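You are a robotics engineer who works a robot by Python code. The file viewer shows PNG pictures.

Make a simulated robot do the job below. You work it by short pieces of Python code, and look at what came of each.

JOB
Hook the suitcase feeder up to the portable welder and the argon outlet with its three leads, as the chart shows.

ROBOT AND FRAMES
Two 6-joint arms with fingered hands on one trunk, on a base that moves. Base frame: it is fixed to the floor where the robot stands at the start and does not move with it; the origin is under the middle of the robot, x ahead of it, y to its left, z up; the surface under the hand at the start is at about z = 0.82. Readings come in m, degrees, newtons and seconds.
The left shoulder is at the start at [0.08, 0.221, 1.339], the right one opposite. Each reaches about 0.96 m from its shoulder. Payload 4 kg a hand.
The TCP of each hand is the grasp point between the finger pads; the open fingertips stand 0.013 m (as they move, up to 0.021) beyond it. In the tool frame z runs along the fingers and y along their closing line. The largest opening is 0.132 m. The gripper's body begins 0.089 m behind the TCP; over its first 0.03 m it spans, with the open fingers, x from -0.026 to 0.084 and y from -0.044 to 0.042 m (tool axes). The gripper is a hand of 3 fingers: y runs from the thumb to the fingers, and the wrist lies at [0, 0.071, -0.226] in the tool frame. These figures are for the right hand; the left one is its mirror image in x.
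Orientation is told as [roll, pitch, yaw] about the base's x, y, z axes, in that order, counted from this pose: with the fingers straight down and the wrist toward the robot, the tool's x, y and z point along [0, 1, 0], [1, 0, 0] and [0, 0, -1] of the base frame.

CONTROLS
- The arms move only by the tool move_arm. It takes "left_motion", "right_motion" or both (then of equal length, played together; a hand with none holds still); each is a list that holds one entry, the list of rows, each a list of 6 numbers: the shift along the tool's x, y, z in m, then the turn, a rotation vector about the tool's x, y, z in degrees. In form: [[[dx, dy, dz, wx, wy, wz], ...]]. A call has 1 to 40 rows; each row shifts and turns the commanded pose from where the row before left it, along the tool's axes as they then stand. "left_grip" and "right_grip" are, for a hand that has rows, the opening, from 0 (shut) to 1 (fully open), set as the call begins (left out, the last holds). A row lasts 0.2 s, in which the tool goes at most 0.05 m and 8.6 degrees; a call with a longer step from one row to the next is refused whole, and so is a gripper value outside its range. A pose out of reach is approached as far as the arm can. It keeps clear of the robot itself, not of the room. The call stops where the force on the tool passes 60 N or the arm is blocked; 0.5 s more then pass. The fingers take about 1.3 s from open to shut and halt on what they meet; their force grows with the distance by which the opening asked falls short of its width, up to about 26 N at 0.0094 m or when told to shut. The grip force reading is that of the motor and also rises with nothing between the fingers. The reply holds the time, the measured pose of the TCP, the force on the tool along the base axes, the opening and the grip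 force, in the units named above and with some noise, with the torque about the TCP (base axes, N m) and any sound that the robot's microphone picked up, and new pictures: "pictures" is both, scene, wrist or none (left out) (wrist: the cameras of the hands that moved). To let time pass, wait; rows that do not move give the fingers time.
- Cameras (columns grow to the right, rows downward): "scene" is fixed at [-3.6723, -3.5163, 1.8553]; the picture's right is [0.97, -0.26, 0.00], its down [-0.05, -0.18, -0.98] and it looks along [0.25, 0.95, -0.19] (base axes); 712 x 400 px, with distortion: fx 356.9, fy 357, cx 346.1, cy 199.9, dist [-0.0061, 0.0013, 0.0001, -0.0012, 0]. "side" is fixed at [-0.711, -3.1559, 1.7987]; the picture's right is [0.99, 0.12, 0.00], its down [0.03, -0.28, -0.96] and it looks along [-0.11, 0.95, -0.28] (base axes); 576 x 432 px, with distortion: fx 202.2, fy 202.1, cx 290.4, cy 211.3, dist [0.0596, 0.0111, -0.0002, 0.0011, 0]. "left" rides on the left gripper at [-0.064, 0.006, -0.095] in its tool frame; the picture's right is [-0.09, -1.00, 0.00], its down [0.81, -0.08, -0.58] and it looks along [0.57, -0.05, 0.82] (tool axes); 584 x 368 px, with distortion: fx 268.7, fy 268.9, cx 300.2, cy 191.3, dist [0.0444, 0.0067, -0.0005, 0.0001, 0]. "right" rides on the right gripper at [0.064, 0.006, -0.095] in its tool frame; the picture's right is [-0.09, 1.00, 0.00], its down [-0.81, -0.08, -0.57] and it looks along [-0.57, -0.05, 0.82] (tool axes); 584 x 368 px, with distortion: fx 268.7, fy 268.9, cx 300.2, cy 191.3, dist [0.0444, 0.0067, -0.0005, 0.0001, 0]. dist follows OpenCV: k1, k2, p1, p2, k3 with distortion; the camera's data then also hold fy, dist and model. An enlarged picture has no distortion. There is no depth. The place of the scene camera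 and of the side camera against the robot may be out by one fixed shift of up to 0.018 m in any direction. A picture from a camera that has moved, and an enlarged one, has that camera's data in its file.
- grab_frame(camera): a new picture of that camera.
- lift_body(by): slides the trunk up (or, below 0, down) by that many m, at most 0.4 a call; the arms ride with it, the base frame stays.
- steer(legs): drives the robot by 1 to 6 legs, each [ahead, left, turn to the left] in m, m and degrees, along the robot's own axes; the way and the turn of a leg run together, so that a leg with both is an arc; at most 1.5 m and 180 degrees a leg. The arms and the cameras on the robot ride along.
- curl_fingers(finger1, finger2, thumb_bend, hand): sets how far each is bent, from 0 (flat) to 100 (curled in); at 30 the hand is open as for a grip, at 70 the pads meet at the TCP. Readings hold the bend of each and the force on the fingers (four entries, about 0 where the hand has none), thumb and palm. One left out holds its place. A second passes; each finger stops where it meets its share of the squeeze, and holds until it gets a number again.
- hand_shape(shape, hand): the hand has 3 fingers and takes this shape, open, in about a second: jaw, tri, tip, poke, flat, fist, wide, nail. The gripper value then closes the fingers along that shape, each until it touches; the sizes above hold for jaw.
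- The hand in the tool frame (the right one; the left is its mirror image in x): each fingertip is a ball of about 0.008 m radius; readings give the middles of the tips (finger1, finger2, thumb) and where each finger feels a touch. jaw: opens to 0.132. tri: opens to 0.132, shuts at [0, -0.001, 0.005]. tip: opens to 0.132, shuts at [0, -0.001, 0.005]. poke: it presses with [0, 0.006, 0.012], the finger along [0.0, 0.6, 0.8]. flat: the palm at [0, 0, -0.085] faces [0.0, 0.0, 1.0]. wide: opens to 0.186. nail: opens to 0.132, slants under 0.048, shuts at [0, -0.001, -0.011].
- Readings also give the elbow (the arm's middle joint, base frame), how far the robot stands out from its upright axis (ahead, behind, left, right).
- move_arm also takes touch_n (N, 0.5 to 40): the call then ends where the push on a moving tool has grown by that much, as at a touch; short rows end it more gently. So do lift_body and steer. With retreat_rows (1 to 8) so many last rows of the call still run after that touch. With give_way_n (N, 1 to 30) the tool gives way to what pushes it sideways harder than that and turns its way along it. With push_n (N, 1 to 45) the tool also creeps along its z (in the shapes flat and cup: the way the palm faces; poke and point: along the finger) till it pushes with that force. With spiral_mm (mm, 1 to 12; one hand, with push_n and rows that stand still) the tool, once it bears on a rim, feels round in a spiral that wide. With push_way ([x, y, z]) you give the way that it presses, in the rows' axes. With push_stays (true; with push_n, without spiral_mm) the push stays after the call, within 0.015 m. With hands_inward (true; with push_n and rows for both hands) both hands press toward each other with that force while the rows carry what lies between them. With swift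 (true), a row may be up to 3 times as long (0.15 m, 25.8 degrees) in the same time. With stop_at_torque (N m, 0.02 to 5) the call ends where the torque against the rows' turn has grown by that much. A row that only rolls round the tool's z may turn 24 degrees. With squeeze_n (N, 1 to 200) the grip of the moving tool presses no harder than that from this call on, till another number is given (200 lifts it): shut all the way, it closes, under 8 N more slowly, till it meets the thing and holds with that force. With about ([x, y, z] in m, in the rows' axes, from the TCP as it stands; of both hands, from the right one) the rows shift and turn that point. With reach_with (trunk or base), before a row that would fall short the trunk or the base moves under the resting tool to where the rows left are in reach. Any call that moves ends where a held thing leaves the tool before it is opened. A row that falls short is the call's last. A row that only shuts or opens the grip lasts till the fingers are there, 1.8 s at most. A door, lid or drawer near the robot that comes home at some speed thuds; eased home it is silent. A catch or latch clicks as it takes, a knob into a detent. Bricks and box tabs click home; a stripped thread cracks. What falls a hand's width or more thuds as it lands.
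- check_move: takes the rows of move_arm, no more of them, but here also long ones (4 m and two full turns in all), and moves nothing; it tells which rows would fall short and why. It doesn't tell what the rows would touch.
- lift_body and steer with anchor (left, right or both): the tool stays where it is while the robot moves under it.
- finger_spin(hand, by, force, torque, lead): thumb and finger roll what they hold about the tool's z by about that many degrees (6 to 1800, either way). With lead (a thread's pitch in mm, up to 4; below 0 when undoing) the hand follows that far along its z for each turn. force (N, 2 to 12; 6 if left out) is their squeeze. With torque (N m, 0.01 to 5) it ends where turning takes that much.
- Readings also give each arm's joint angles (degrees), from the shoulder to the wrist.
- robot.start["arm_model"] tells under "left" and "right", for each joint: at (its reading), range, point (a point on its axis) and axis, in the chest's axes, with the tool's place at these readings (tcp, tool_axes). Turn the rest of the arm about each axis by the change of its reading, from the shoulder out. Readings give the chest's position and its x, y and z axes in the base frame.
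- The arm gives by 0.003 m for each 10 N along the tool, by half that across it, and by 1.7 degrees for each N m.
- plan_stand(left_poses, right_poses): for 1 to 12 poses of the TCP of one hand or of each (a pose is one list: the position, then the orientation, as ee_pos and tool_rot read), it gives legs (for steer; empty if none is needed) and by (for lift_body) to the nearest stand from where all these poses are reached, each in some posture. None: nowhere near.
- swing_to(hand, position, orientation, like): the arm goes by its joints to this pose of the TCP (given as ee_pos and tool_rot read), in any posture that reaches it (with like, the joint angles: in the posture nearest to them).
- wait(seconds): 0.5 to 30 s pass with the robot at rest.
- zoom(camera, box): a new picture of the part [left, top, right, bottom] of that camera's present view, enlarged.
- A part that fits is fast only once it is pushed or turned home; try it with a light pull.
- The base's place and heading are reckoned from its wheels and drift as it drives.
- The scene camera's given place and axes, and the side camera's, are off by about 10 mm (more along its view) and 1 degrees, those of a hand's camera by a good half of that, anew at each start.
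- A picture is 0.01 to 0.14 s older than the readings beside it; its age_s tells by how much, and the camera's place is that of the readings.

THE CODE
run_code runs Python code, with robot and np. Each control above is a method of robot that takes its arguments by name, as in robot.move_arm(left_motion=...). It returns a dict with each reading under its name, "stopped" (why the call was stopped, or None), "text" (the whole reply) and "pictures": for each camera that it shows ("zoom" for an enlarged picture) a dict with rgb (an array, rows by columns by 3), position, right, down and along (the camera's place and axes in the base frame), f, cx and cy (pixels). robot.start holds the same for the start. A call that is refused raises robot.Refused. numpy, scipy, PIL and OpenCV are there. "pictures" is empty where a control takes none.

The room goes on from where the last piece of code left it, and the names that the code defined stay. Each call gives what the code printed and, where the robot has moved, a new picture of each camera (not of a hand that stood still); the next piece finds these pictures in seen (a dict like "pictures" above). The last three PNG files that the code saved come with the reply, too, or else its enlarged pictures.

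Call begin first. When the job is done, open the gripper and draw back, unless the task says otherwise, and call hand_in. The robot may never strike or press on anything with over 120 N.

Request:
begin()

```text
The code runs in /workdir/runs/start0.
time: 0.0
left_ee_pos: [0.7321, 0.2212, 0.9403]
left_tool_rot: [0.0, -57.1, 0.1]
left_contact_force: [0.0, 0.4, -0.1]
left_ft_torque: [-0.01, 0.04, -0.01]
left_opening: 0.1319
left_grasp_force: 0.1
left_shape: jaw
left_bend: [30.0, 30.0, 30.0]
left_finger forces: [0.1, 0.1, 0.0, 0.0, 0.1, 0.1]
left_fingertips: [[-0.0121, 0.0741, 0.0051], [0.0115, 0.0744, 0.0051], [-0.0003, -0.0751, 0.0036]]
left_joint angles: [0.0, 21.9, 0.0, 94.5, 0.0, -99.0, 0.0]
left_elbow: [0.2551, 0.2217, 1.007]
right_ee_pos: [0.2408, -0.2409, 1.397]
right_tool_rot: [0.0, 0.1, -0.1]
right_contact_force: [0.6, 0.6, 0.3]
right_ft_torque: [-0.02, -0.04, 0.02]
right_opening: 0.1319
right_grasp_force: 0.1
right_shape: jaw
right_bend: [30.0, 30.0, 30.0]
right_finger forces: [0.0, 0.1, 0.1, 0.0, 0.0, 0.1]
right_fingertips: [[0.0123, 0.0738, 0.0053], [-0.0123, 0.074, 0.0054], [0.0, -0.075, 0.0039]]
right_joint angles: [4.9, 80.2, 0.0, 131.6, 3.3, 108.4, -2.7]
right_elbow: [0.4538, -0.2505, 1.3156]
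trunk travel left (down, up): [-0.592, 0.248]
robot x, y, heading: [-0.0012, -0.0007, 0.0]
stands out: [0.788, 0.29, 0.292, 0.306]
chest position: [0.0044, -0.0006, 1.3386]
chest axes: [[1.0, 0.0, -0.003], [0.0, 1.0, 0.0001], [0.003, -0.0001, 1.0]]
at 0 s; pictures: scene, right, left, side
```

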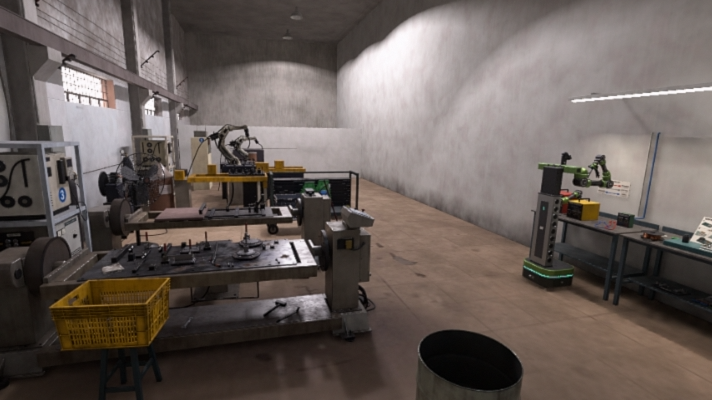

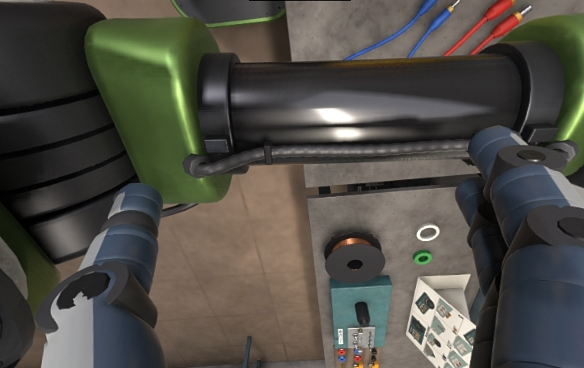

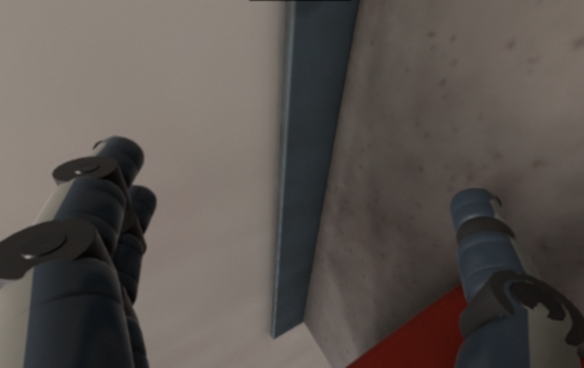

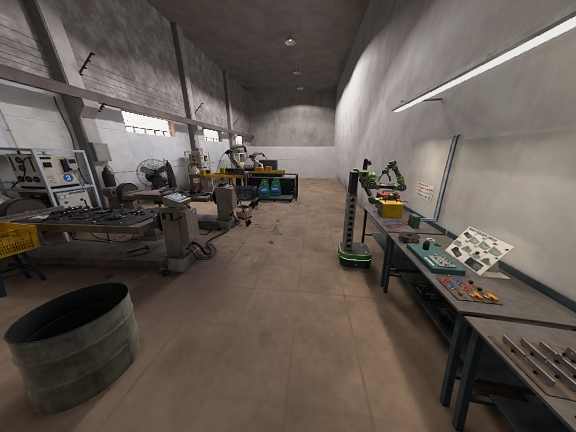

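```python
print(robot.start.keys())
print(robot.start['arm_model'])
from PIL import Image
def save(p,name):
    Image.fromarray(p['rgb']).save(name)
z=robot.zoom(camera='scene',box=[520,140,660,260]); save(z['pictures']['zoom'],'a.png')
z=robot.zoom(camera='side',box=[340,150,460,250]); save(z['pictures']['zoom'],'b.png')
z=robot.zoom(camera='side',box=[390,210,530,320]); save(z['pictures']['zoom'],'c.png')
print(z['text'])
print({k:v for k,v in z['pictures']['zoom'].items() if k!='rgb'})
```

```text
dict_keys(['stopped', 'text', 'time', 'left_ee_pos', 'left_tool_rot', 'left_contact_force', 'left_ft_torque', 'left_opening', 'left_grasp_force', 'left_shape', 'left_bend', 'left_finger forces', 'left_fingertips', 'left_joint angles', 'left_elbow', 'right_ee_pos', 'right_tool_rot', 'right_contact_force', 'right_ft_torque', 'right_opening', 'right_grasp_force', 'right_shape', 'right_bend', 'right_finger forces', 'right_fingertips', 'right_joint angles', 'right_elbow', 'trunk travel left (down, up)', 'robot x, y, heading', 'stands out', 'chest position', 'chest axes', 'pictures', 'arm_model'])
{'left': {'at': [0.0, 21.87, 0.0, 94.5, 0.0, -98.96, 0.0], 'range': [[-107.0, 107.0], [-66.0, 124.0], [0.0, 0.0], [2.0, 147.0], [-164.0, 164.0], [-115.0, 115.0], [-172.0, 172.0]], 'point': [[0.0757, 0.221, 0.1039], [0.076, 0.221, 0.0003], [0.1182, 0.221, -0.1039], [0.2519, 0.221, -0.333], [0.3668, 0.221, -0.3181], [0.5748, 0.221, -0.2141], [0.596, 0.221, -0.2809]], 'axis': [[-0.003, 0.0001, 1.0], [0.0, -1.0, 0.0001], [0.0, 0.0, 0.0], [0.0, -1.0, 0.0001], [-0.8946, -0.0001, -0.4468], [0.0, -1.0, 0.0001], [-0.302, 0.0001, 0.9533]], 'slides': [False, False, False, False, False, False, False], 'tcp': [0.7274, 0.221, -0.3948], 'tool_axes': [[0.0, 1.0, -0.0001], [0.5361, 0.0001, 0.8441], [0.8441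, 0.0, -0.5361]]}, 'right': {'at': [4.85, 80.18, 0.0, 131.57, 3.28, 108.44, -2.69], 'range': [[-107.0, 107.0], [-66.0, 124.0], [0.0, 0.0], [2.0, 147.0], [-164.0, 164.0], [-115.0, 115.0], [-172.0, 172.0]], 'point': [[0.0757, -0.2207, 0.104], [0.076, -0.2207, 0.0004], [0.1865, -0.23, -0.0185], [0.4507, -0.2525, -0.025], [0.4251, -0.2503, 0.0879], [0.3026, -0.2399, 0.2853], [0.2579, -0.24, 0.2315]], 'axis': [[0.003, -0.0001, -1.0], [-0.0846, -0.9964, -0.0001], [0.0, 0.0, 0.0], [-0.0846, -0.9964, -0.0001], [-0.5268, 0.0446, 0.8488], [-0.0361, -0.9989, 0.0301], [-0.639, -0.0001, -0.7692]], 'slides': [False, False, False, False, False, False, False], 'tcp': [0.233, -0.24, 0.0594], 'tool_axes': [[0.0, 1.0, -0.0001], [1.0, 0.0, 0.0049], [0.0049, -0.0001, -1.0]]}}
4.09 times; it has an f, cx and cy of its own
{'position': array([-0.711 , -3.1559,  1.7987]), 'right': array([0.9931, 0.1168, 0.    ]), 'down': array([ 0.0331, -0.2811, -0.9591]), 'along': array([-0.1121,  0.9525, -0.283 ]), 'f': 826.0, 'cx': -357.8, 'cy': 5.2, 'age_s': 0.031}
at 0 s; pictures: a.png, b.png, c.png
```

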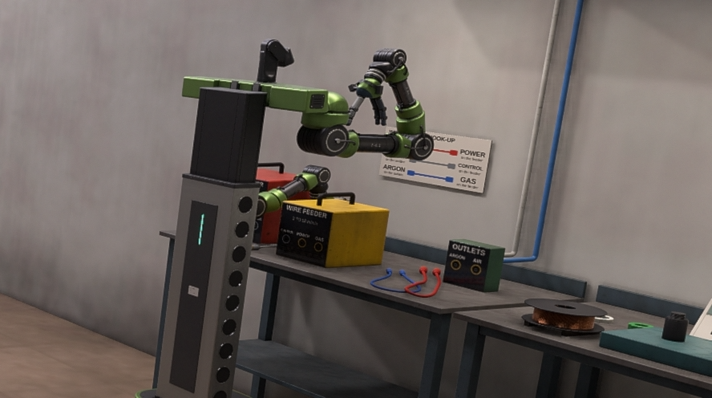

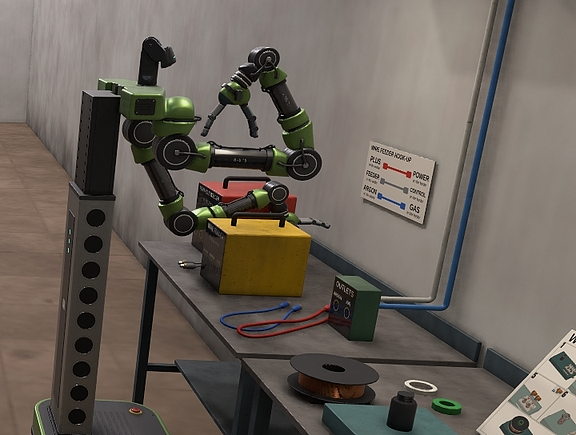

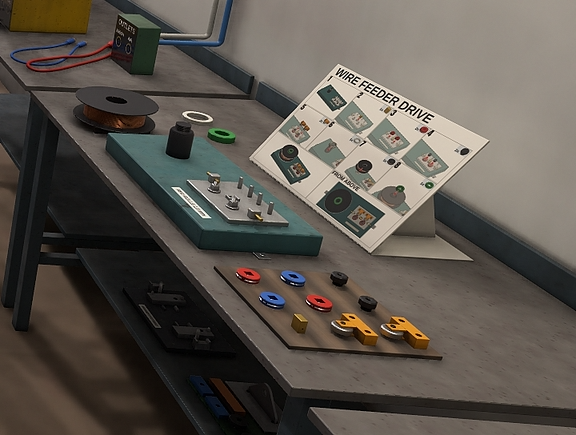

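```python
z=robot.zoom(camera='side',box=[408,175,440,203]); save(z['pictures']['zoom'],'a.png')
z=robot.zoom(camera='scene',box=[555,180,645,240]); save(z['pictures']['zoom'],'b.png')
z=robot.zoom(camera='side',box=[365,180,430,235]); save(z['pictures']['zoom'],'c.png')
```

```text
at 0 s; pictures: a.png, b.png, c.png
```

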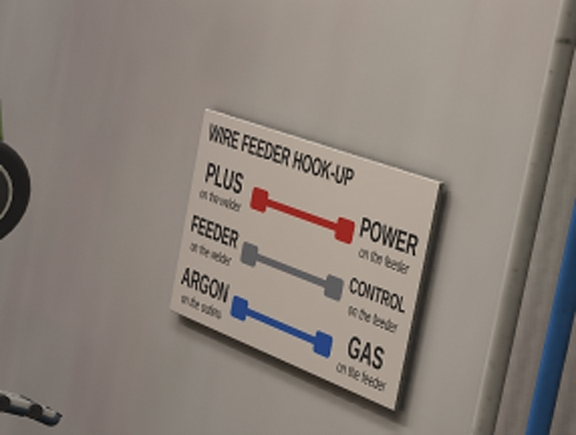

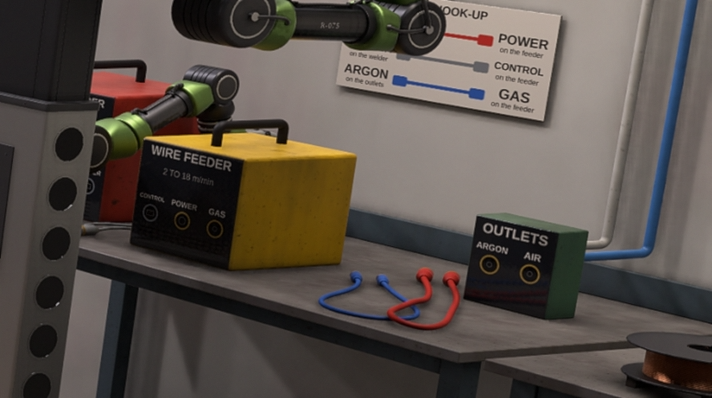

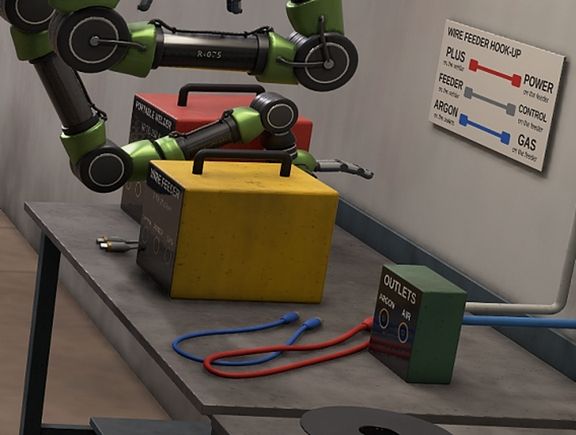

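```python
import cv2
from scipy.spatial.transform import Rotation as Rot
R0=np.array([[0,1,0],[1,0,0],[0,0,-1]],float).T
def rpy2R(r): return Rot.from_euler('xyz',r,degrees=True).as_matrix()@R0
def R2rpy(R): return Rot.from_matrix(R@R0.T).as_euler('xyz',degrees=True)
def ray(p,u,v):
    if 'dist' in p and p['dist'] is not None:
        K=np.array([[p['f'],0,p['cx']],[0,p.get('fy',p['f']),p['cy']],[0,0,1]])
        x,y=cv2.undistortPoints(np.array([[[u,v]]],float),K,np.array(p['dist'],float))[0,0]
    else:
        x,y=(u-p['cx'])/p['f'],(v-p['cy'])/p['f']
    d=x*np.array(p['right'])+y*np.array(p['down'])+np.array(p['along'])
    return np.array(p['position'],float),d/np.linalg.norm(d)
def proj(p,X):
    X=np.atleast_2d(X)-np.array(p['position'])
    c=np.stack([X@np.array(p['right']),X@np.array(p['down']),X@np.array(p['along'])],1)
    K=np.array([[p['f'],0,p['cx']],[0,p.get('fy',p['f']),p['cy']],[0,0,1]],float)
    d=np.array(p['dist'],float) if p.get('dist') is not None else np.zeros(5)
    return cv2.projectPoints(c,np.zeros(3),np.zeros(3),K,d)[0][:,0]
def tri(obs):
    A=np.zeros((3,3));b=np.zeros(3);rs=[]
    for p,u,v in obs:
        o,d=ray(p,u,v);M=np.eye(3)-np.outer(d,d);A+=M;b+=M@o;rs.append((o,M))
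    X=np.linalg.solve(A,b)
    return X,[round(float(np.linalg.norm(M@(X-o))),4) for o,M in rs]
def onz(p,u,v,z):
    o,d=ray(p,u,v);return o+d*(z-o[2])/d[2]
def onx(p,u,v,x):
    o,d=ray(p,u,v);return o+d*(x-o[0])/d[0]
np.set_printoptions(precision=4,suppress=True)
S=robot.zoom(camera='scene',box=[555,180,645,240])['pictures']['zoom']
D=robot.zoom(camera='side',box=[365,180,430,235])['pictures']['zoom']
print({k:v for k,v in robot.start['pictures']['left'].items() if k!='rgb'})
for n,a,b in [('feeder front right bottom',(229,269),(169,298)),('feeder front right top',(243,160),(183,190)),('feeder back right top',(357,154),(338,194)),('feeder back right bottom',(340,264),(322,303)),('feeder front left top',(144,138),(150,161)),('feeder front left bottom',(130,244),(137,266)),
 ('argon',(489,264),(384,318)),('air',(530,273),(403,333)),('outlet fr bottom',(544,319),(407,382)),('outlet fr top',(558,232),(420,293)),('blue1',(356,277),(291,317)),('blue2',(383,281),(313,323)),('table corner',(462,354),(213,416))]:
    print(n,*tri([(S,*a),(D,*b)]))
```

```text
{'position': array([0.6577, 0.1562, 0.9956]), 'right': array([-0.54  , -0.0914, -0.8367]), 'down': array([-0.5246,  0.8139,  0.2497]), 'along': array([ 0.6582,  0.5737, -0.4875]), 'f': 268.7, 'cx': 300.2, 'cy': 191.3, 'fy': 268.9, 'dist': array([ 0.0444,  0.0067, -0.0005,  0.0001,  0.    ]), 'model': 'radial', 'age_s': 0.027}
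feeder front right bottom [ 0.322  -0.0437  0.7805] [0.0383, 0.0383]
feeder front right top [ 0.3188 -0.0487  0.9964] [0.04, 0.04]
feeder back right top [ 0.6006 -0.0428  0.9938] [0.0416, 0.0416]
feeder back right bottom [ 0.6112 -0.0275  0.7719] [0.0423, 0.0423]
feeder front left top [0.3206 0.1734 0.9986] [0.0419, 0.0419]
feeder front left bottom [0.3246 0.1819 0.7766] [0.0384, 0.0384]
argon [ 0.5918 -0.3258  0.844 ] [0.0405, 0.0405]
air [ 0.5927 -0.3994  0.8437] [0.039, 0.039]
outlet fr bottom [ 0.5994 -0.4294  0.7661] [0.0392, 0.0392]
outlet fr top [ 0.5883 -0.4404  0.9287] [0.0388, 0.0388]
blue1 [ 0.5119 -0.143   0.7799] [0.0411, 0.0411]
blue2 [ 0.5397 -0.1739  0.7788] [0.042, 0.042]
table corner [ 0.2434 -0.5649  0.7544] [0.0279, 0.0279]
at 0 s; pictures: 008_zoom.png, 009_zoom.png
```

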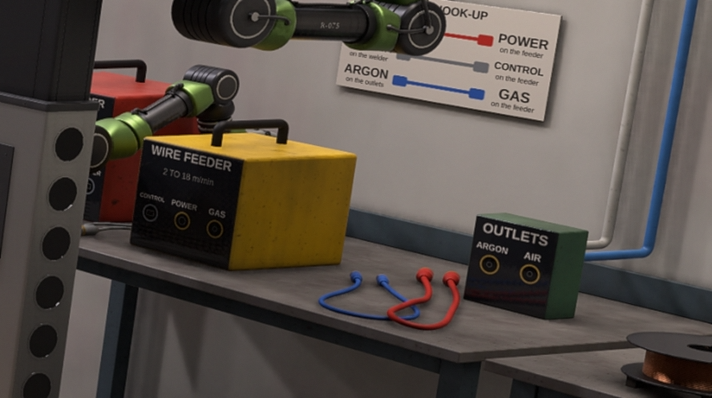

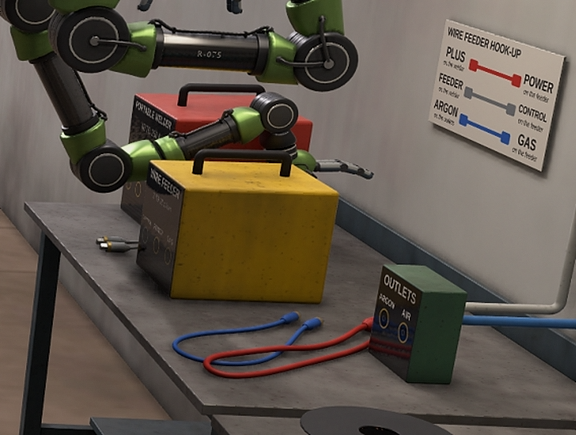

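```python
r=robot.lift_body(by=0.24)
print(r['text'])
```

```text
time: 3.7
left_ee_pos: [0.733, 0.2201, 1.1788]
left_tool_rot: [0.0, -57.1, 0.1]
left_contact_force: [-0.7, 0.2, 0.1]
left_ft_torque: [0.01, 0.03, 0.02]
left_opening: 0.1319
left_grasp_force: 0.0
left_shape: jaw
left_bend: [30.0, 30.0, 30.0]
left_finger forces: [0.0, 0.0, 0.1, 0.0, 0.0, 0.0]
left_fingertips: [[-0.0121, 0.0741, 0.0051], [0.0115, 0.0744, 0.0051], [-0.0003, -0.0751, 0.0036]]
left_joint angles: [0.0, 21.9, 0.0, 94.7, 0.0, -99.2, 0.0]
left_elbow: [0.2539, 0.2217, 1.242]
right_ee_pos: [0.2421, -0.2409, 1.6371]
right_tool_rot: [0.0, 0.1, -0.1]
right_contact_force: [-0.1, 1.0, -0.9]
right_ft_torque: [-0.01, -0.04, -0.01]
right_opening: 0.1319
right_grasp_force: 0.1
right_shape: jaw
right_bend: [30.0, 30.0, 30.0]
right_finger forces: [0.1, 0.0, 0.0, 0.1, 0.0, 0.0]
right_fingertips: [[0.0123, 0.0738, 0.0053], [-0.0123, 0.074, 0.0054], [0.0, -0.075, 0.0039]]
right_joint angles: [4.8, 80.3, 0.0, 131.5, 3.2, 108.3, -2.7]
right_elbow: [0.4556, -0.2508, 1.5515]
trunk travel left (down, up): [-0.832, 0.008]
robot x, y, heading: [-0.0012, -0.0007, 0.0]
stands out: [0.788, 0.29, 0.292, 0.306]
chest position: [0.0052, -0.0005, 1.5779]
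chest axes: [[1.0, 0.0, -0.0032], [0.0, 1.0, 0.0001], [0.0032, -0.0001, 1.0]]
at 4 s; pictures: scene, right, left, side
```

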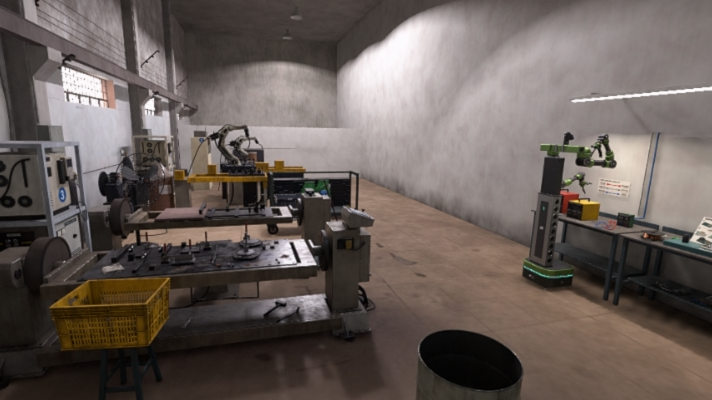

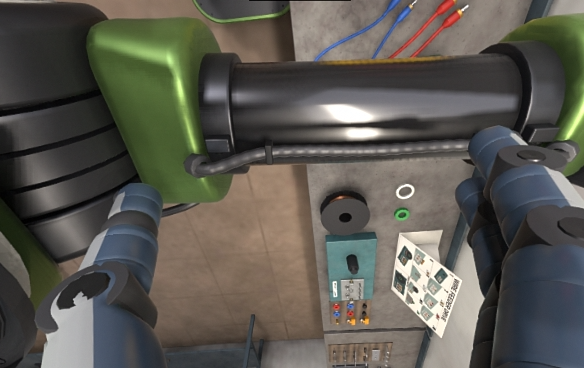

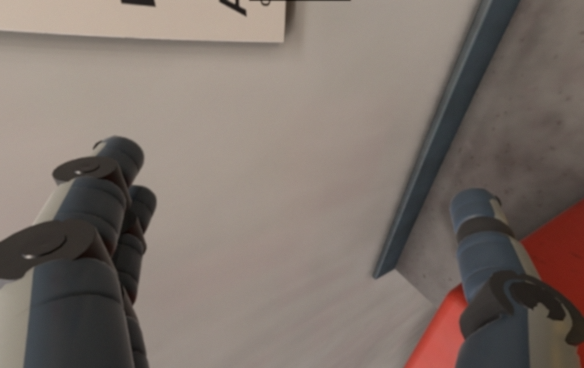

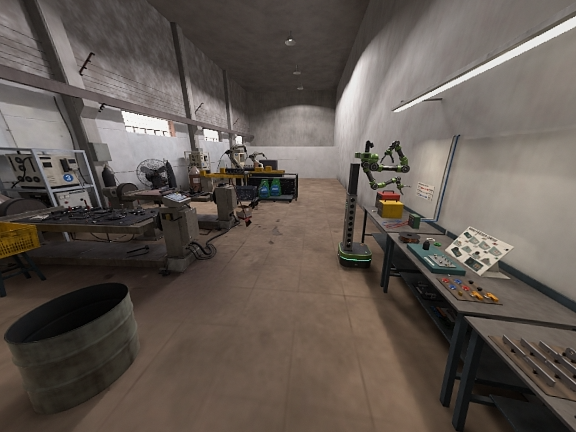

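```python
AM=robot.start['arm_model']
state={'r':r}
def upd(r):
    state['r']=r; return r
def pose(h,r=None):
    r=r or state['r']; return np.array(r[h+'_ee_pos'],float),rpy2R(r[h+'_tool_rot'])
def fk(h,q,r=None,chest=None,full=False):
    m=AM[h];Rr=np.eye(3);t=np.zeros(3);pts=[]
    for i in range(7):
        ax=np.array(m['axis'][i]);p=np.array(m['point'][i])
        pts.append(Rr@p+t)
        if np.linalg.norm(ax)<.5: continue
        Ri=Rot.from_rotvec(ax/np.linalg.norm(ax)*np.radians(q[i]-m['at'][i])).as_matrix()
        t=t+Rr@(p-Ri@p);Rr=Rr@Ri
    P=Rr@np.array(m['tcp'])+t;Rt=Rr@np.array(m['tool_axes']).T
    r=r or state['r']
    C=np.array(r['chest axes']).T;c=np.array(r['chest position']) if chest is None else np.array(chest)
    if full: return C@P+c,C@Rt,[C@p+c for p in pts]
    return C@P+c,C@Rt
from scipy.optimize import least_squares
IDX=[0,1,3,4,5,6]
def ik(h,P,R,q0,chest=None):
    rg=np.array(AM[h]['range'])[IDX]
    def f(x):
        q=np.zeros(7);q[IDX]=x;p,Rr=fk(h,q,chest=chest)
        return np.r_[(p-P)*10,Rot.from_matrix(Rr@R.T).as_rotvec()*2]
    x0=np.clip(np.array(q0,float)[IDX],rg[:,0]+.1,rg[:,1]-.1)
    s=least_squares(f,x0,bounds=(rg[:,0],rg[:,1]))
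    q=np.zeros(7);q[IDX]=s.x
    return q,np.linalg.norm(s.fun)
def ikall(h,P,R,chest=None,n=14):
    rg=np.array(AM[h]['range']);rs=np.random.RandomState(0);out=[]
    for i in range(n):
        q,e=ik(h,np.array(P),R,rg[:,0]+rs.rand(7)*(rg[:,1]-rg[:,0]),chest)
        if e<.01 and not any(np.abs(q-o).max()<3 for o in out): out.append(q)
    return out
for h in ('left','right'):
    print(fk(h,r[h+'_joint angles'],full=True),pose(h))
def rows_to(P0,Ra,P1,Rb,step=0.04,ang=7.5,n=None):
    rv=Rot.from_matrix(Ra.T@Rb).as_rotvec()
    if n is None: n=max(1,int(np.ceil(np.linalg.norm(P1-P0)/step)),int(np.ceil(np.degrees(np.linalg.norm(rv))/ang)))
    rows=[];Rc=Ra.copy();d=(P1-P0)/n;dR=Rot.from_rotvec(rv/n).as_matrix()
    for i in range(n):
        rows.append([float(x) for x in np.r_[Rc.T@d,np.degrees(rv/n)]]);Rc=Rc@dR
    return rows
def brief(r,h):
    print(h,'t',r['time'],'pos',r[h+'_ee_pos'],'rot',r[h+'_tool_rot'],'F',r[h+'_contact_force'],'T',r[h+'_ft_torque'],'open',r[h+'_opening'],'gf',r[h+'_grasp_force'],'q',r[h+'_joint angles'],'stopped',r['stopped'])
    for l in r['text'].split('\n'):
        if not (l.startswith(('left_','right_','time:','trunk travel','robot x','stands out','chest '))): print('  >>',l)
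def go(h,P=None,R=None,grip=None,step=0.04,ang=7.5,n=None,quiet=False,**kw):
    P0,Ra=pose(h)
    P=P0 if P is None else np.array(P,float)
    R=Ra if R is None else (rpy2R(R) if np.ndim(R)==1 else R)
    rows=rows_to(P0,Ra,P,R,step,ang,n)
    for i in range(0,len(rows),40):
        a={h+'_motion':[rows[i:i+40]]}
        if grip is not None: a[h+'_grip']=grip
        r=upd(robot.move_arm(**a,**kw))
        if r['stopped']: break
    if not quiet: brief(r,h)
    return r
r=upd(robot.steer(legs=[[-0.35,0,0]]));print(r['text'])
```

```text
(array([0.731 , 0.2205, 1.1822]), array([[-0.    ,  0.5389,  0.8423],
       [ 1.    ,  0.    ,  0.0001],
       [-0.    ,  0.8423, -0.5389]]), [array([0.0812, 0.2205, 1.6816]), array([0.0812, 0.2205, 1.578 ]), array([0.1231, 0.2205, 1.4737]), array([0.2562, 0.2205, 1.2442]), array([0.3711, 0.2205, 1.2592]), array([0.579 , 0.2205, 1.3634]), array([0.6   , 0.2205, 1.2965])]) (array([0.733 , 0.2201, 1.1788]), array([[-0.0017,  0.5432,  0.8396],
       [ 1.    ,  0.0009,  0.0015],
       [ 0.    ,  0.8396, -0.5432]]))
(array([ 0.2379, -0.2401,  1.6373]), array([[ 0.0003,  1.    ,  0.0002],
       [ 1.    , -0.0003,  0.0009],
       [ 0.0009,  0.0002, -1.    ]]), [array([ 0.0812, -0.2212,  1.6816]), array([ 0.0812, -0.2212,  1.578 ]), array([ 0.1917, -0.2304,  1.559 ]), array([ 0.4559, -0.2527,  1.5522]), array([ 0.4306, -0.2505,  1.6652]), array([ 0.3085, -0.2402,  1.8629]), array([ 0.2636, -0.2402,  1.8093])]) (array([ 0.2421, -0.2409,  1.6371]), array([[ 0.0017,  1.    , -0.0017],
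       [ 1.    , -0.0017,  0.    ],
       [ 0.    , -0.0017, -1.    ]]))
time: 5.8
left_ee_pos: [0.3813, 0.2211, 1.1812]
left_tool_rot: [0.0, -57.2, 0.0]
left_contact_force: [0.6, 0.0, 0.3]
left_ft_torque: [-0.02, -0.02, 0.0]
left_opening: 0.1319
left_grasp_force: 0.1
left_shape: jaw
left_bend: [30.0, 30.0, 30.0]
left_finger forces: [0.0, 0.0, 0.0, 0.1, 0.1, 0.1]
left_fingertips: [[-0.0121, 0.0741, 0.0051], [0.0115, 0.0744, 0.0051], [-0.0003, -0.0751, 0.0036]]
left_joint angles: [0.0, 22.2, 0.0, 94.0, 0.0, -98.9, 0.0]
left_elbow: [-0.0939, 0.2203, 1.2432]
right_ee_pos: [-0.1102, -0.2408, 1.6358]
right_tool_rot: [0.0, 0.0, -0.1]
right_contact_force: [-0.4, 0.4, -0.6]
right_ft_torque: [-0.02, -0.04, -0.04]
right_opening: 0.1319
right_grasp_force: 0.0
right_shape: jaw
right_bend: [30.0, 30.0, 30.0]
right_finger forces: [0.1, 0.0, 0.0, 0.0, 0.1, 0.0]
right_fingertips: [[0.0123, 0.0738, 0.0053], [-0.0123, 0.074, 0.0054], [0.0, -0.075, 0.0039]]
right_joint angles: [4.7, 80.0, 0.0, 131.1, 3.2, 108.9, -2.6]
right_elbow: [0.1039, -0.2484, 1.5499]
trunk travel left (down, up): [-0.83, 0.01]
robot x, y, heading: [-0.3478, 0.0029, 0.1]
stands out: [0.786, 0.29, 0.292, 0.305]
chest position: [-0.3496, 0.0009, 1.5782]
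chest axes: [[1.0, -0.0005, 0.001], [0.0005, 1.0, 0.0001], [-0.001, -0.0001, 1.0]]
at 6 s; pictures: scene, right, left, side
```

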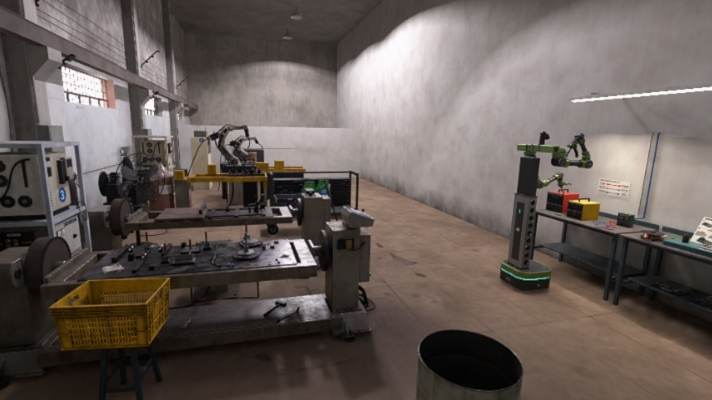

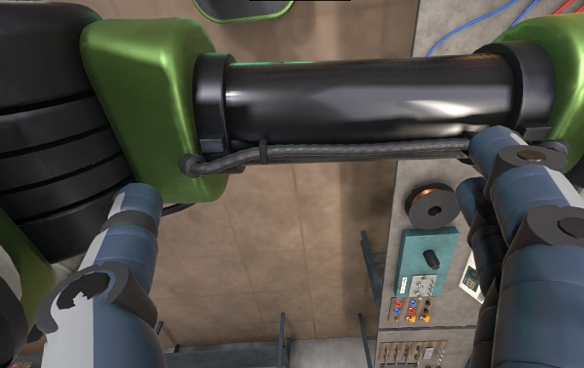

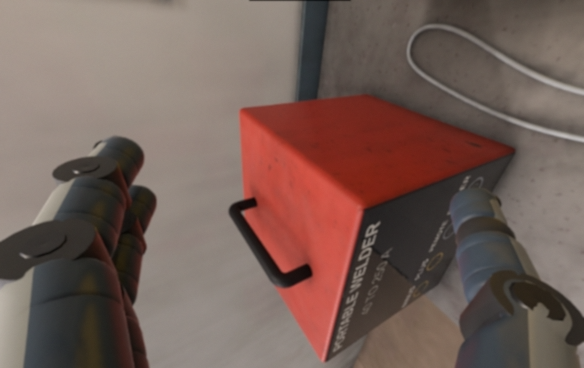

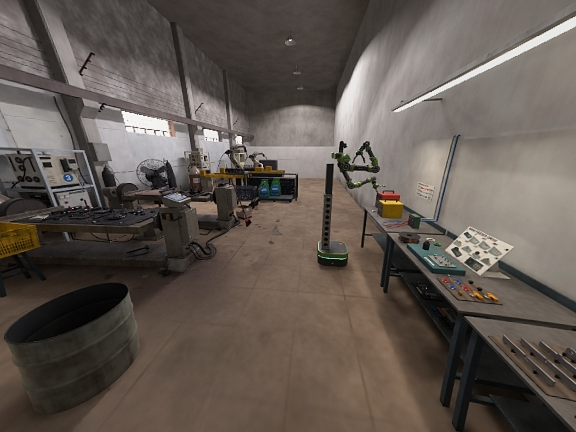

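```python
np.set_printoptions(precision=3,suppress=True,linewidth=160)
for h,P,rp in [('right',[0.2,-0.2,1.2],[0,0,90]),('right',[0.2,-0.2,1.2],[0,0,60]),('right',[0.2,-0.2,1.2],[0,0,0]),('right',[0.2,-0.2,1.2],[0,-40,0]),('left',[0.2,0.3,1.2],[0,0,-90]),('left',[0.2,0.3,1.2],[0,0,-60]),('left',[0.2,0.3,1.2],[0,0,0])]:
    print(h,P,rp)
    for q in ikall(h,P,rpy2R(rp)): print('   ',q.round(0),fk(h,q,full=True)[2][3],fk(h,q,full=True)[2][5])
```

```text
right [0.2, -0.2, 1.2] [0, 0, 90]
right [0.2, -0.2, 1.2] [0, 0, 60]
right [0.2, -0.2, 1.2] [0, 0, 0]
right [0.2, -0.2, 1.2] [0, -40, 0]
left [0.2, 0.3, 1.2] [0, 0, -90]
left [0.2, 0.3, 1.2] [0, 0, -60]
left [0.2, 0.3, 1.2] [0, 0, 0]
at 6 s; pictures: none, as the robot has not moved
```

```python
h='right'
print(ik(h,np.array([0.2,-0.2,1.2]),rpy2R([0,0,0]),[0,20,0,90,0,-90,0]))
print(ik(h,np.array([0.2,-0.2,1.2]),rpy2R([0,0,0]),[0,80,0,130,0,100,0]))
print(ik(h,np.array([0.2,-0.2,1.2]),rpy2R([0,-50,0]),[0,20,0,90,0,-90,0]))
print(ik(h,np.array([0.2,-0.2,1.2]),rpy2R([0,-50,0]),[0,20,0,90,0,90,0]))
print(fk('right',[0,22,0,94,0,-99,0],full=True))
print(fk('right',[0,0,0,0,0,0,0],full=True))
print(fk('left',[0,0,0,0,0,0,0],full=True))
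```

```text
(array([  -2.298,    3.849,    0.   ,  114.533,    2.611, -115.   ,    4.363]), np.float64(1.697324541695043))
(array([   1.622,    4.277,    0.   ,  113.838, -164.   ,  115.   , -169.446]), np.float64(1.7325642233060596))
(array([  -3.338,    0.757,    0.   ,  127.263,   -0.675, -115.   ,    2.935]), np.float64(0.125548373143495))
(array([   3.629,    0.959,    0.   ,  126.84 , -164.   ,  115.   , -172.   ]), np.float64(0.5140787410626505))
(array([ 0.378, -0.22 ,  1.181]), array([[ 0.001,  0.541,  0.841],
       [ 1.   , -0.   , -0.001],
       [-0.   ,  0.841, -0.541]]), [array([-0.274, -0.22 ,  1.682]), array([-0.274, -0.22 ,  1.579]), array([-0.231, -0.22 ,  1.475]), array([-0.097, -0.22 ,  1.246]), array([ 0.018, -0.22 ,  1.26 ]), array([ 0.227, -0.22 ,  1.363]), array([ 0.248, -0.22 ,  1.296])])
(array([-0.179, -0.22 ,  0.644]), array([[ 0.   ,  0.764,  0.646],
       [ 1.   , -0.   , -0.   ],
       [-0.   ,  0.646, -0.764]]), [array([-0.274, -0.22 ,  1.682]), array([-0.274, -0.22 ,  1.579]), array([-0.273, -0.22 ,  1.466]), array([-0.234, -0.22 ,  1.204]), array([-0.272, -0.22 ,  1.094]), array([-0.271, -0.22 ,  0.862]), array([-0.271, -0.22 ,  0.792])])
(array([-0.179,  0.222,  0.644]), array([[ 0.001,  0.763,  0.646],
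       [ 1.   , -0.   , -0.   ],
       [-0.   ,  0.646, -0.763]]), [array([-0.274,  0.222,  1.682]), array([-0.273,  0.222,  1.579]), array([-0.273,  0.222,  1.466]), array([-0.234,  0.222,  1.204]), array([-0.272,  0.222,  1.094]), array([-0.271,  0.222,  0.862]), array([-0.27 ,  0.222,  0.792])])
at 6 s; pictures: none, as the robot has not moved
```

```python
def RA(h,t,yaw=0):
    # camera on the robot side; fingers tilted forward by t; yaw about z
    t=np.radians(t);z=np.array([np.sin(t),0,-np.cos(t)]);x=np.array([-np.cos(t),0,-np.sin(t)])
    if h=='left': x=-x
    y=np.cross(z,x)
    return Rot.from_euler('z',yaw,degrees=True).as_matrix()@np.stack([x,y,z],1)
def RB(h,t,yaw=0):
    return RA(h,t,yaw)@np.diag([-1,-1,1])
for nm,F in (('A',RA),('B',RB)):
  for P in ([0.25,-0.25,1.1],[0.35,-0.2,0.83],[0.33,0.0,0.89]):
    for t in (0,20,40,60):
        qs=ikall('right',P,F('right',t),n=8)
        print(nm,P,t,[list(q.round(0).astype(int)[IDX]) for q in qs].__repr__().replace('np.int64',''))
```

```text
A [0.25, -0.25, 1.1] 0 [[(-4), (24), (84), (138), (107), (81)], [(-4), (24), (84), (-42), (-107), (-99)]]
A [0.25, -0.25, 1.1] 20 [[(-5), (12), (100), (-42), (-95), (-87)], [(-5), (12), (100), (138), (95), (93)]]
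A [0.25, -0.25, 1.1] 40 [[(-6), (1), (107), (-45), (-77), (-71)], [(-6), (1), (107), (135), (77), (109)]]
A [0.25, -0.25, 1.1] 60 [[(-7), (-8), (106), (-57), (-59), (-46)], [(-7), (-8), (106), (123), (59), (134)]]
A [0.35, -0.2, 0.83] 0 []
A [0.35, -0.2, 0.83] 20 []
A [0.35, -0.2, 0.83] 40 []
A [0.35, -0.2, 0.83] 60 []
A [0.33, 0.0, 0.89] 0 []
A [0.33, 0.0, 0.89] 20 []
A [0.33, 0.0, 0.89] 40 []
A [0.33, 0.0, 0.89] 60 []
B [0.25, -0.25, 1.1] 0 [[(11), (25), (82), (-138), (111), (-86)], [(11), (25), (82), (42), (-111), (94)]]
B [0.25, -0.25, 1.1] 20 [[(13), (13), (98), (-136), (99), (-98)], [(13), (13), (98), (44), (-99), (82)]]
B [0.25, -0.25, 1.1] 40 [[(15), (2), (105), (-131), (83), (-115)], [(15), (2), (105), (49), (-83), (65)]]
B [0.25, -0.25, 1.1] 60 [[(17), (-6), (104), (-119), (67), (-140)], [(17), (-6), (104), (61), (-67), (40)]]
B [0.35, -0.2, 0.83] 0 []
B [0.35, -0.2, 0.83] 20 []
B [0.35, -0.2, 0.83] 40 []
B [0.35, -0.2, 0.83] 60 []
B [0.33, 0.0, 0.89] 0 []
B [0.33, 0.0, 0.89] 20 []
B [0.33, 0.0, 0.89] 40 [[(-18), (26), (35), (-113), (30), (-138)], [(-18), (26), (35), (67), (-30), (42)]]
B [0.33, 0.0, 0.89] 60 [[(-20), (31), (12), (133), (-31), (-37)]]
at 6 s; pictures: none, as the robot has not moved
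```

```python
def swing(h,P,R,like=None):
    a=dict(hand=h,position=[float(x) for x in P],orientation=[float(x) for x in R2rpy(R)])
    if like is not None: a['like']=[float(x) for x in like]
    r=upd(robot.swing_to(**a));brief(r,h);return r
try:
    swing('right',[0.17,-0.28,1.15],RA('right',20),like=[-5,12,0,100,-42,-95,-87])
except robot.Refused as e: print(e)
try:
    swing('left',[0.15,0.28,1.15],RA('left',20),like=[-5,12,0,100,-42,-95,-87])
except robot.Refused as e: print(e)
```

```text
right t 6.7 pos [-0.1078, -0.2406, 1.6354] rot [0.0, 0.5, -0.3] F [0.0, 0.0, 0.6] T [0.02, 0.03, -0.01] open 0.1319 gf 0.0 q [4.8, 80.0, 0.0, 131.3, 3.2, 108.4, -2.5] stopped stopped (right hand): the arm was blocked (arm near the robot's body); the commanded pose is now the measured one
  >> stops so far: 1
  >> stopped (right hand): the arm was blocked (arm near the robot's body); the commanded pose is now the measured one
left t 9.9 pos [0.1504, 0.2805, 1.1498] rot [19.9, -0.2, -90.2] F [0.4, 0.1, 0.7] T [-0.02, 0.01, 0.0] open 0.1319 gf 0.1 q [-1.8, -0.5, 0.0, 124.6, -41.4, -101.7, -98.0] stopped None
  >> stops so far: 1
at 10 s; pictures: scene, right, left, side
```

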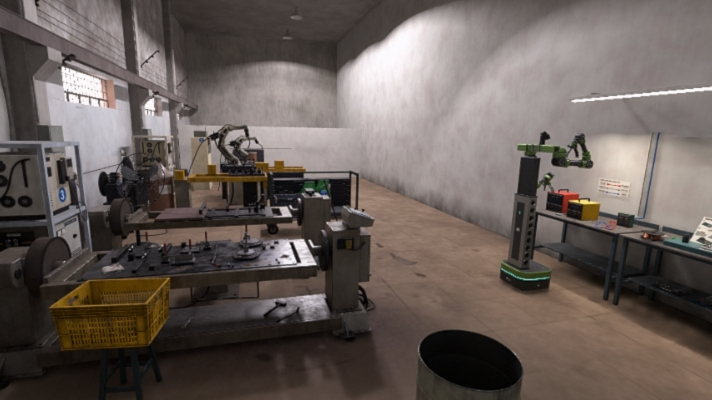

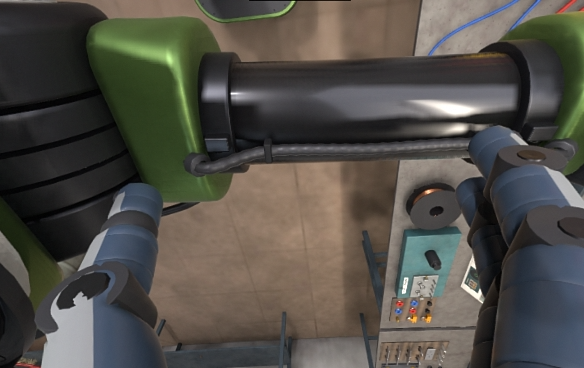

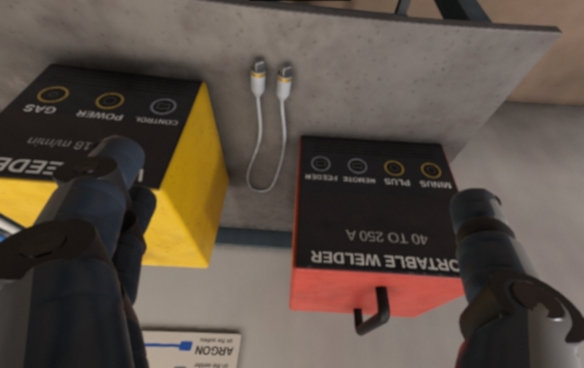

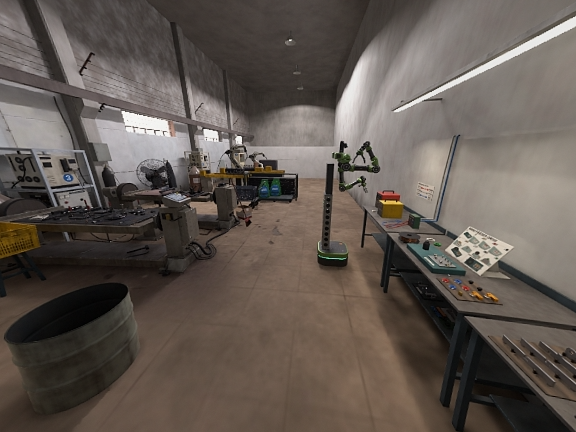

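```python
L1=seen['left']
q=np.array(state['r']['right_joint angles']);q1=q.copy();q1[1]=65;q1[3]=115;q1[5]=75
P,R=fk('right',q1);print(P,R2rpy(R))
P0,Ra=pose('right')
for s in np.linspace(0,1,5): print(fk('right',q+(q1-q)*s)[0])
print(robot.check_move(right_motion=[rows_to(P0,Ra,P,R)])['text'])
```

```text
[-0.11  -0.243  1.766] [ 5.696 64.879  2.879]
[-0.111 -0.239  1.638]
[-0.129 -0.239  1.659]
[-0.137 -0.239  1.69 ]
[-0.132 -0.24   1.727]
[-0.11  -0.243  1.766]
every row is in reach
right fingertips at the last pose, as now bent (base frame): [[-0.084, -0.228, 1.698], [-0.085, -0.252, 1.697], [-0.147, -0.243, 1.833]]
at 10 s; pictures: scene, side
```

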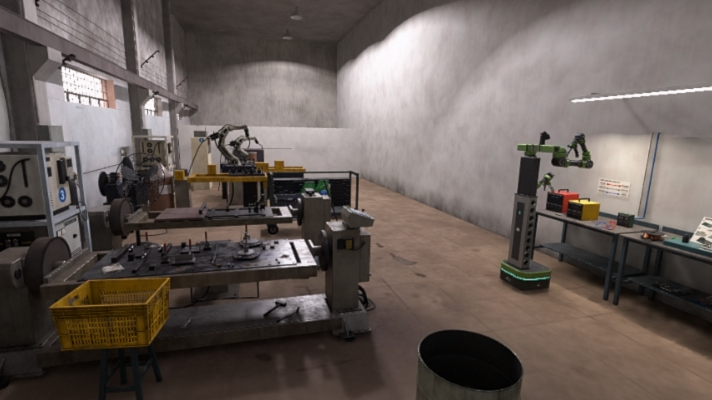

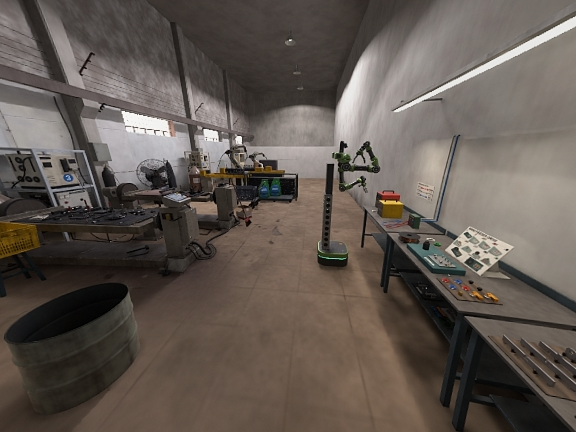

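```python
q=np.array(state['r']['right_joint angles'])
wps=[q,[5,70,0,105,3,90,-3],[5,45,0,90,0,45,-10],[5,30,0,90,-10,-20,-20],[0,20,0,100,-30,-70,-60],[-5,5,0,115,-42,-98,-87]]
for a,b in zip(wps[:-1],wps[1:]):
    a=np.array(a,float);b=np.array(b,float)
    for s in (0.33,0.66,1):
        P,R,pts=fk('right',a+(b-a)*s,full=True);print(P,R[:,2],pts[3],pts[5])
    print()
```

```text
[-0.111 -0.24   1.673] [-0.315  0.023 -0.949] [ 0.104 -0.252  1.53 ] [ 0.027 -0.245  1.865]
[-0.096 -0.242  1.713] [-0.592  0.046 -0.804] [ 0.101 -0.252  1.508] [ 0.094 -0.252  1.852]
[-0.062 -0.245  1.753] [-0.817  0.065 -0.573] [ 0.096 -0.252  1.487] [ 0.163 -0.258  1.824]

[-0.011 -0.243  1.791] [-0.986  0.115 -0.119] [ 0.079 -0.251  1.435] [ 0.221 -0.263  1.748]
[ 0.081 -0.243  1.806] [-0.92   0.149  0.363] [ 0.055 -0.249  1.387] [ 0.264 -0.267  1.659]
[ 0.202 -0.246  1.774] [-0.621  0.167  0.766] [ 0.023 -0.246  1.341] [ 0.29  -0.269  1.556]

[ 0.307 -0.24   1.741] [-0.195  0.216  0.957] [ 0.001 -0.244  1.316] [ 0.286 -0.269  1.508]
[ 0.404 -0.243  1.658] [0.273 0.233 0.933] [-0.022 -0.242  1.294] [ 0.278 -0.268  1.46 ]
[ 0.47  -0.253  1.529] [0.692 0.21  0.691] [-0.049 -0.239  1.273] [ 0.265 -0.267  1.412]

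[ 0.481 -0.236  1.441] [0.89  0.279 0.362] [-0.066 -0.232  1.261] [ 0.248 -0.251  1.399]
[ 0.463 -0.236  1.348] [ 0.965  0.263 -0.026] [-0.084 -0.226  1.25 ] [ 0.23  -0.235  1.388]
[ 0.414 -0.247  1.261] [ 0.892  0.177 -0.416] [-0.104 -0.22   1.24 ] [ 0.211 -0.22   1.378]

[ 0.355 -0.249  1.211] [ 0.779  0.123 -0.614] [-0.134 -0.216  1.227] [ 0.181 -0.207  1.365]
[ 0.288 -0.252  1.171] [ 0.627  0.063 -0.777] [-0.165 -0.214  1.216] [ 0.149 -0.196  1.355]
[ 0.211 -0.256  1.142] [ 0.437  0.004 -0.9  ] [-0.198 -0.214  1.209] [ 0.116 -0.187  1.347]
at 10 s; pictures: none, as the robot has not moved
```

```python
P,R=fk('right',wps[1]);r=go('right',P,R)
if not r['stopped']:
    for w in wps[2:]:
        P,R=fk('right',w)
        try:
            r=swing('right',P,R,like=w)
        except robot.Refused as e:
            print(e);break
        if r['stopped']: break
```

```text
right t 12.7 pos [-0.061, -0.2436, 1.7524] rot [5.5, 54.8, 2.4] F [0.5, 1.2, -0.5] T [0.01, -0.01, 0.0] open 0.1319 gf 0.0 q [4.7, 70.4, 0.0, 105.3, 2.9, 89.5, -2.9] stopped None
  >> right joints allow a turn about the tool's z of: [90.0, -80.0]
  >> stops so far: 1
it found no way there; nothing moved
at 13 s; pictures: scene, right, side
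```

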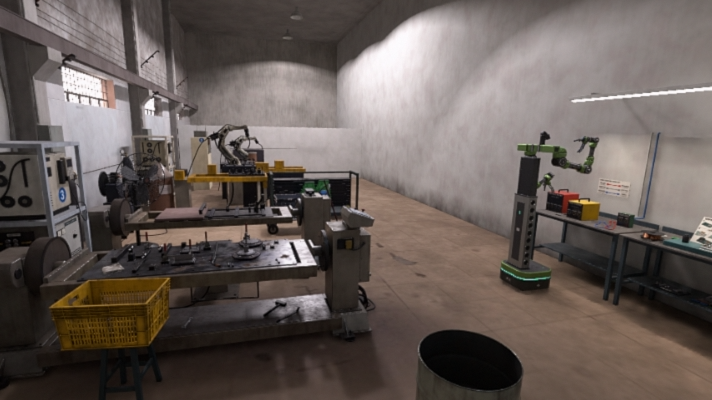

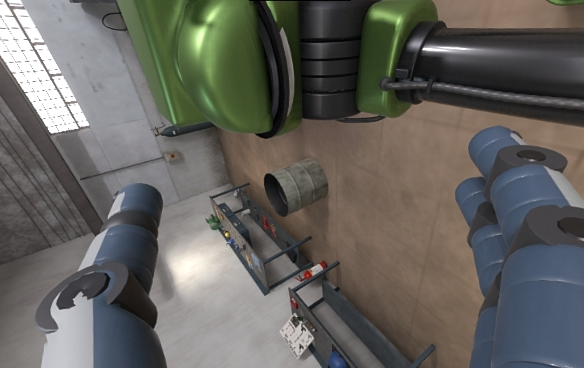

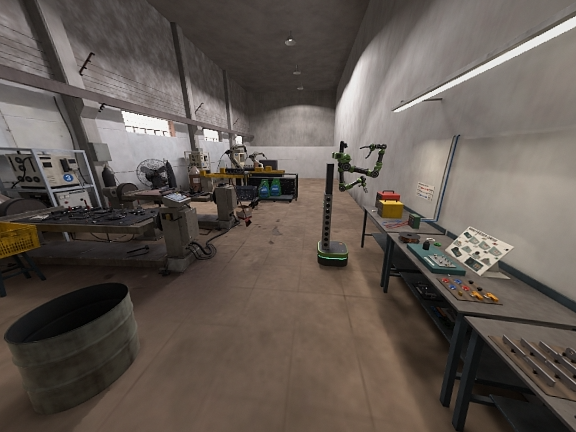

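```python
for w in wps[::-1][:3]:
    P,R=fk('right',w)
    try:
        r=swing('right',P,R,like=w);print('ok',w);break
    except robot.Refused as e:
        print(w,e)
```

```text
right t 19.1 pos [0.2125, -0.2559, 1.1414] rot [-25.9, -1.5, 87.3] F [0.1, -0.3, 0.5] T [0.01, -0.03, -0.01] open 0.1319 gf 0.0 q [-5.0, 5.0, 0.0, 115.3, -42.2, -98.3, -87.2] stopped None
  >> stops so far: 1
ok [-5, 5, 0, 115, -42, -98, -87]
at 19 s; pictures: scene, right, side
```

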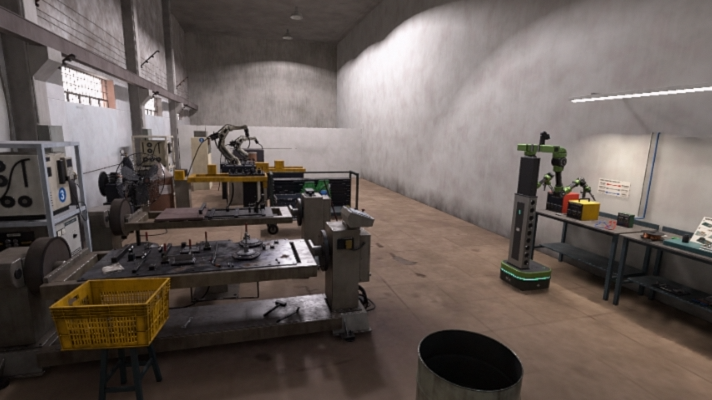

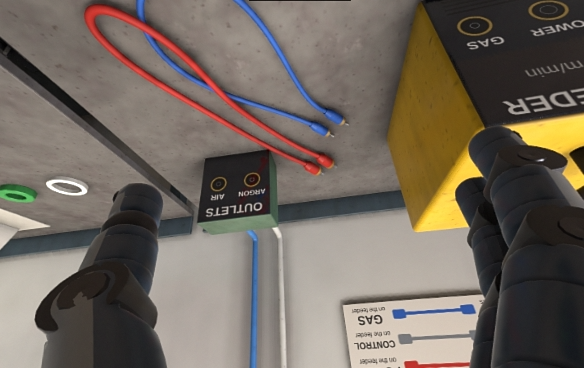

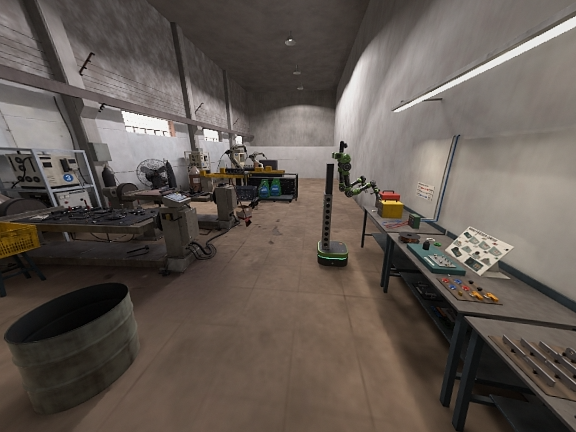

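```python
R1=seen['right']
def zm(cam,box,name=None,flip=False):
    p=robot.zoom(camera=cam,box=[int(round(b)) for b in box])['pictures']['zoom']
    if flip: p=flipped(p)
    if name: save(p,name)
    return p
def flipped(p):
    q=dict(p);H,W=p['rgb'].shape[:2]
    q['rgb']=np.ascontiguousarray(p['rgb'][::-1,::-1]);q['right']=-np.array(p['right']);q['down']=-np.array(p['down']);q['cx']=W-1-p['cx'];q['cy']=H-1-p['cy']
    if p.get('dist') is not None:
        d=np.array(p['dist'],float).copy();d[2:4]*=-1;q['dist']=d
    return q
Z1=zm('right',[275,100,375,185],'a.png',True)
Z2=zm('left',[225,45,325,110],'b.png',True)
Z3=zm('left',[295,130,465,215],'c.png',True)
for z in (Z1,Z2,Z3): print(z['rgb'].shape,z['f'])
```

```text
(372, 584, 3) 1184.6
(372, 584, 3) 1574.0
(372, 584, 3) 938.7
at 19 s; pictures: a.png, b.png, c.png
```

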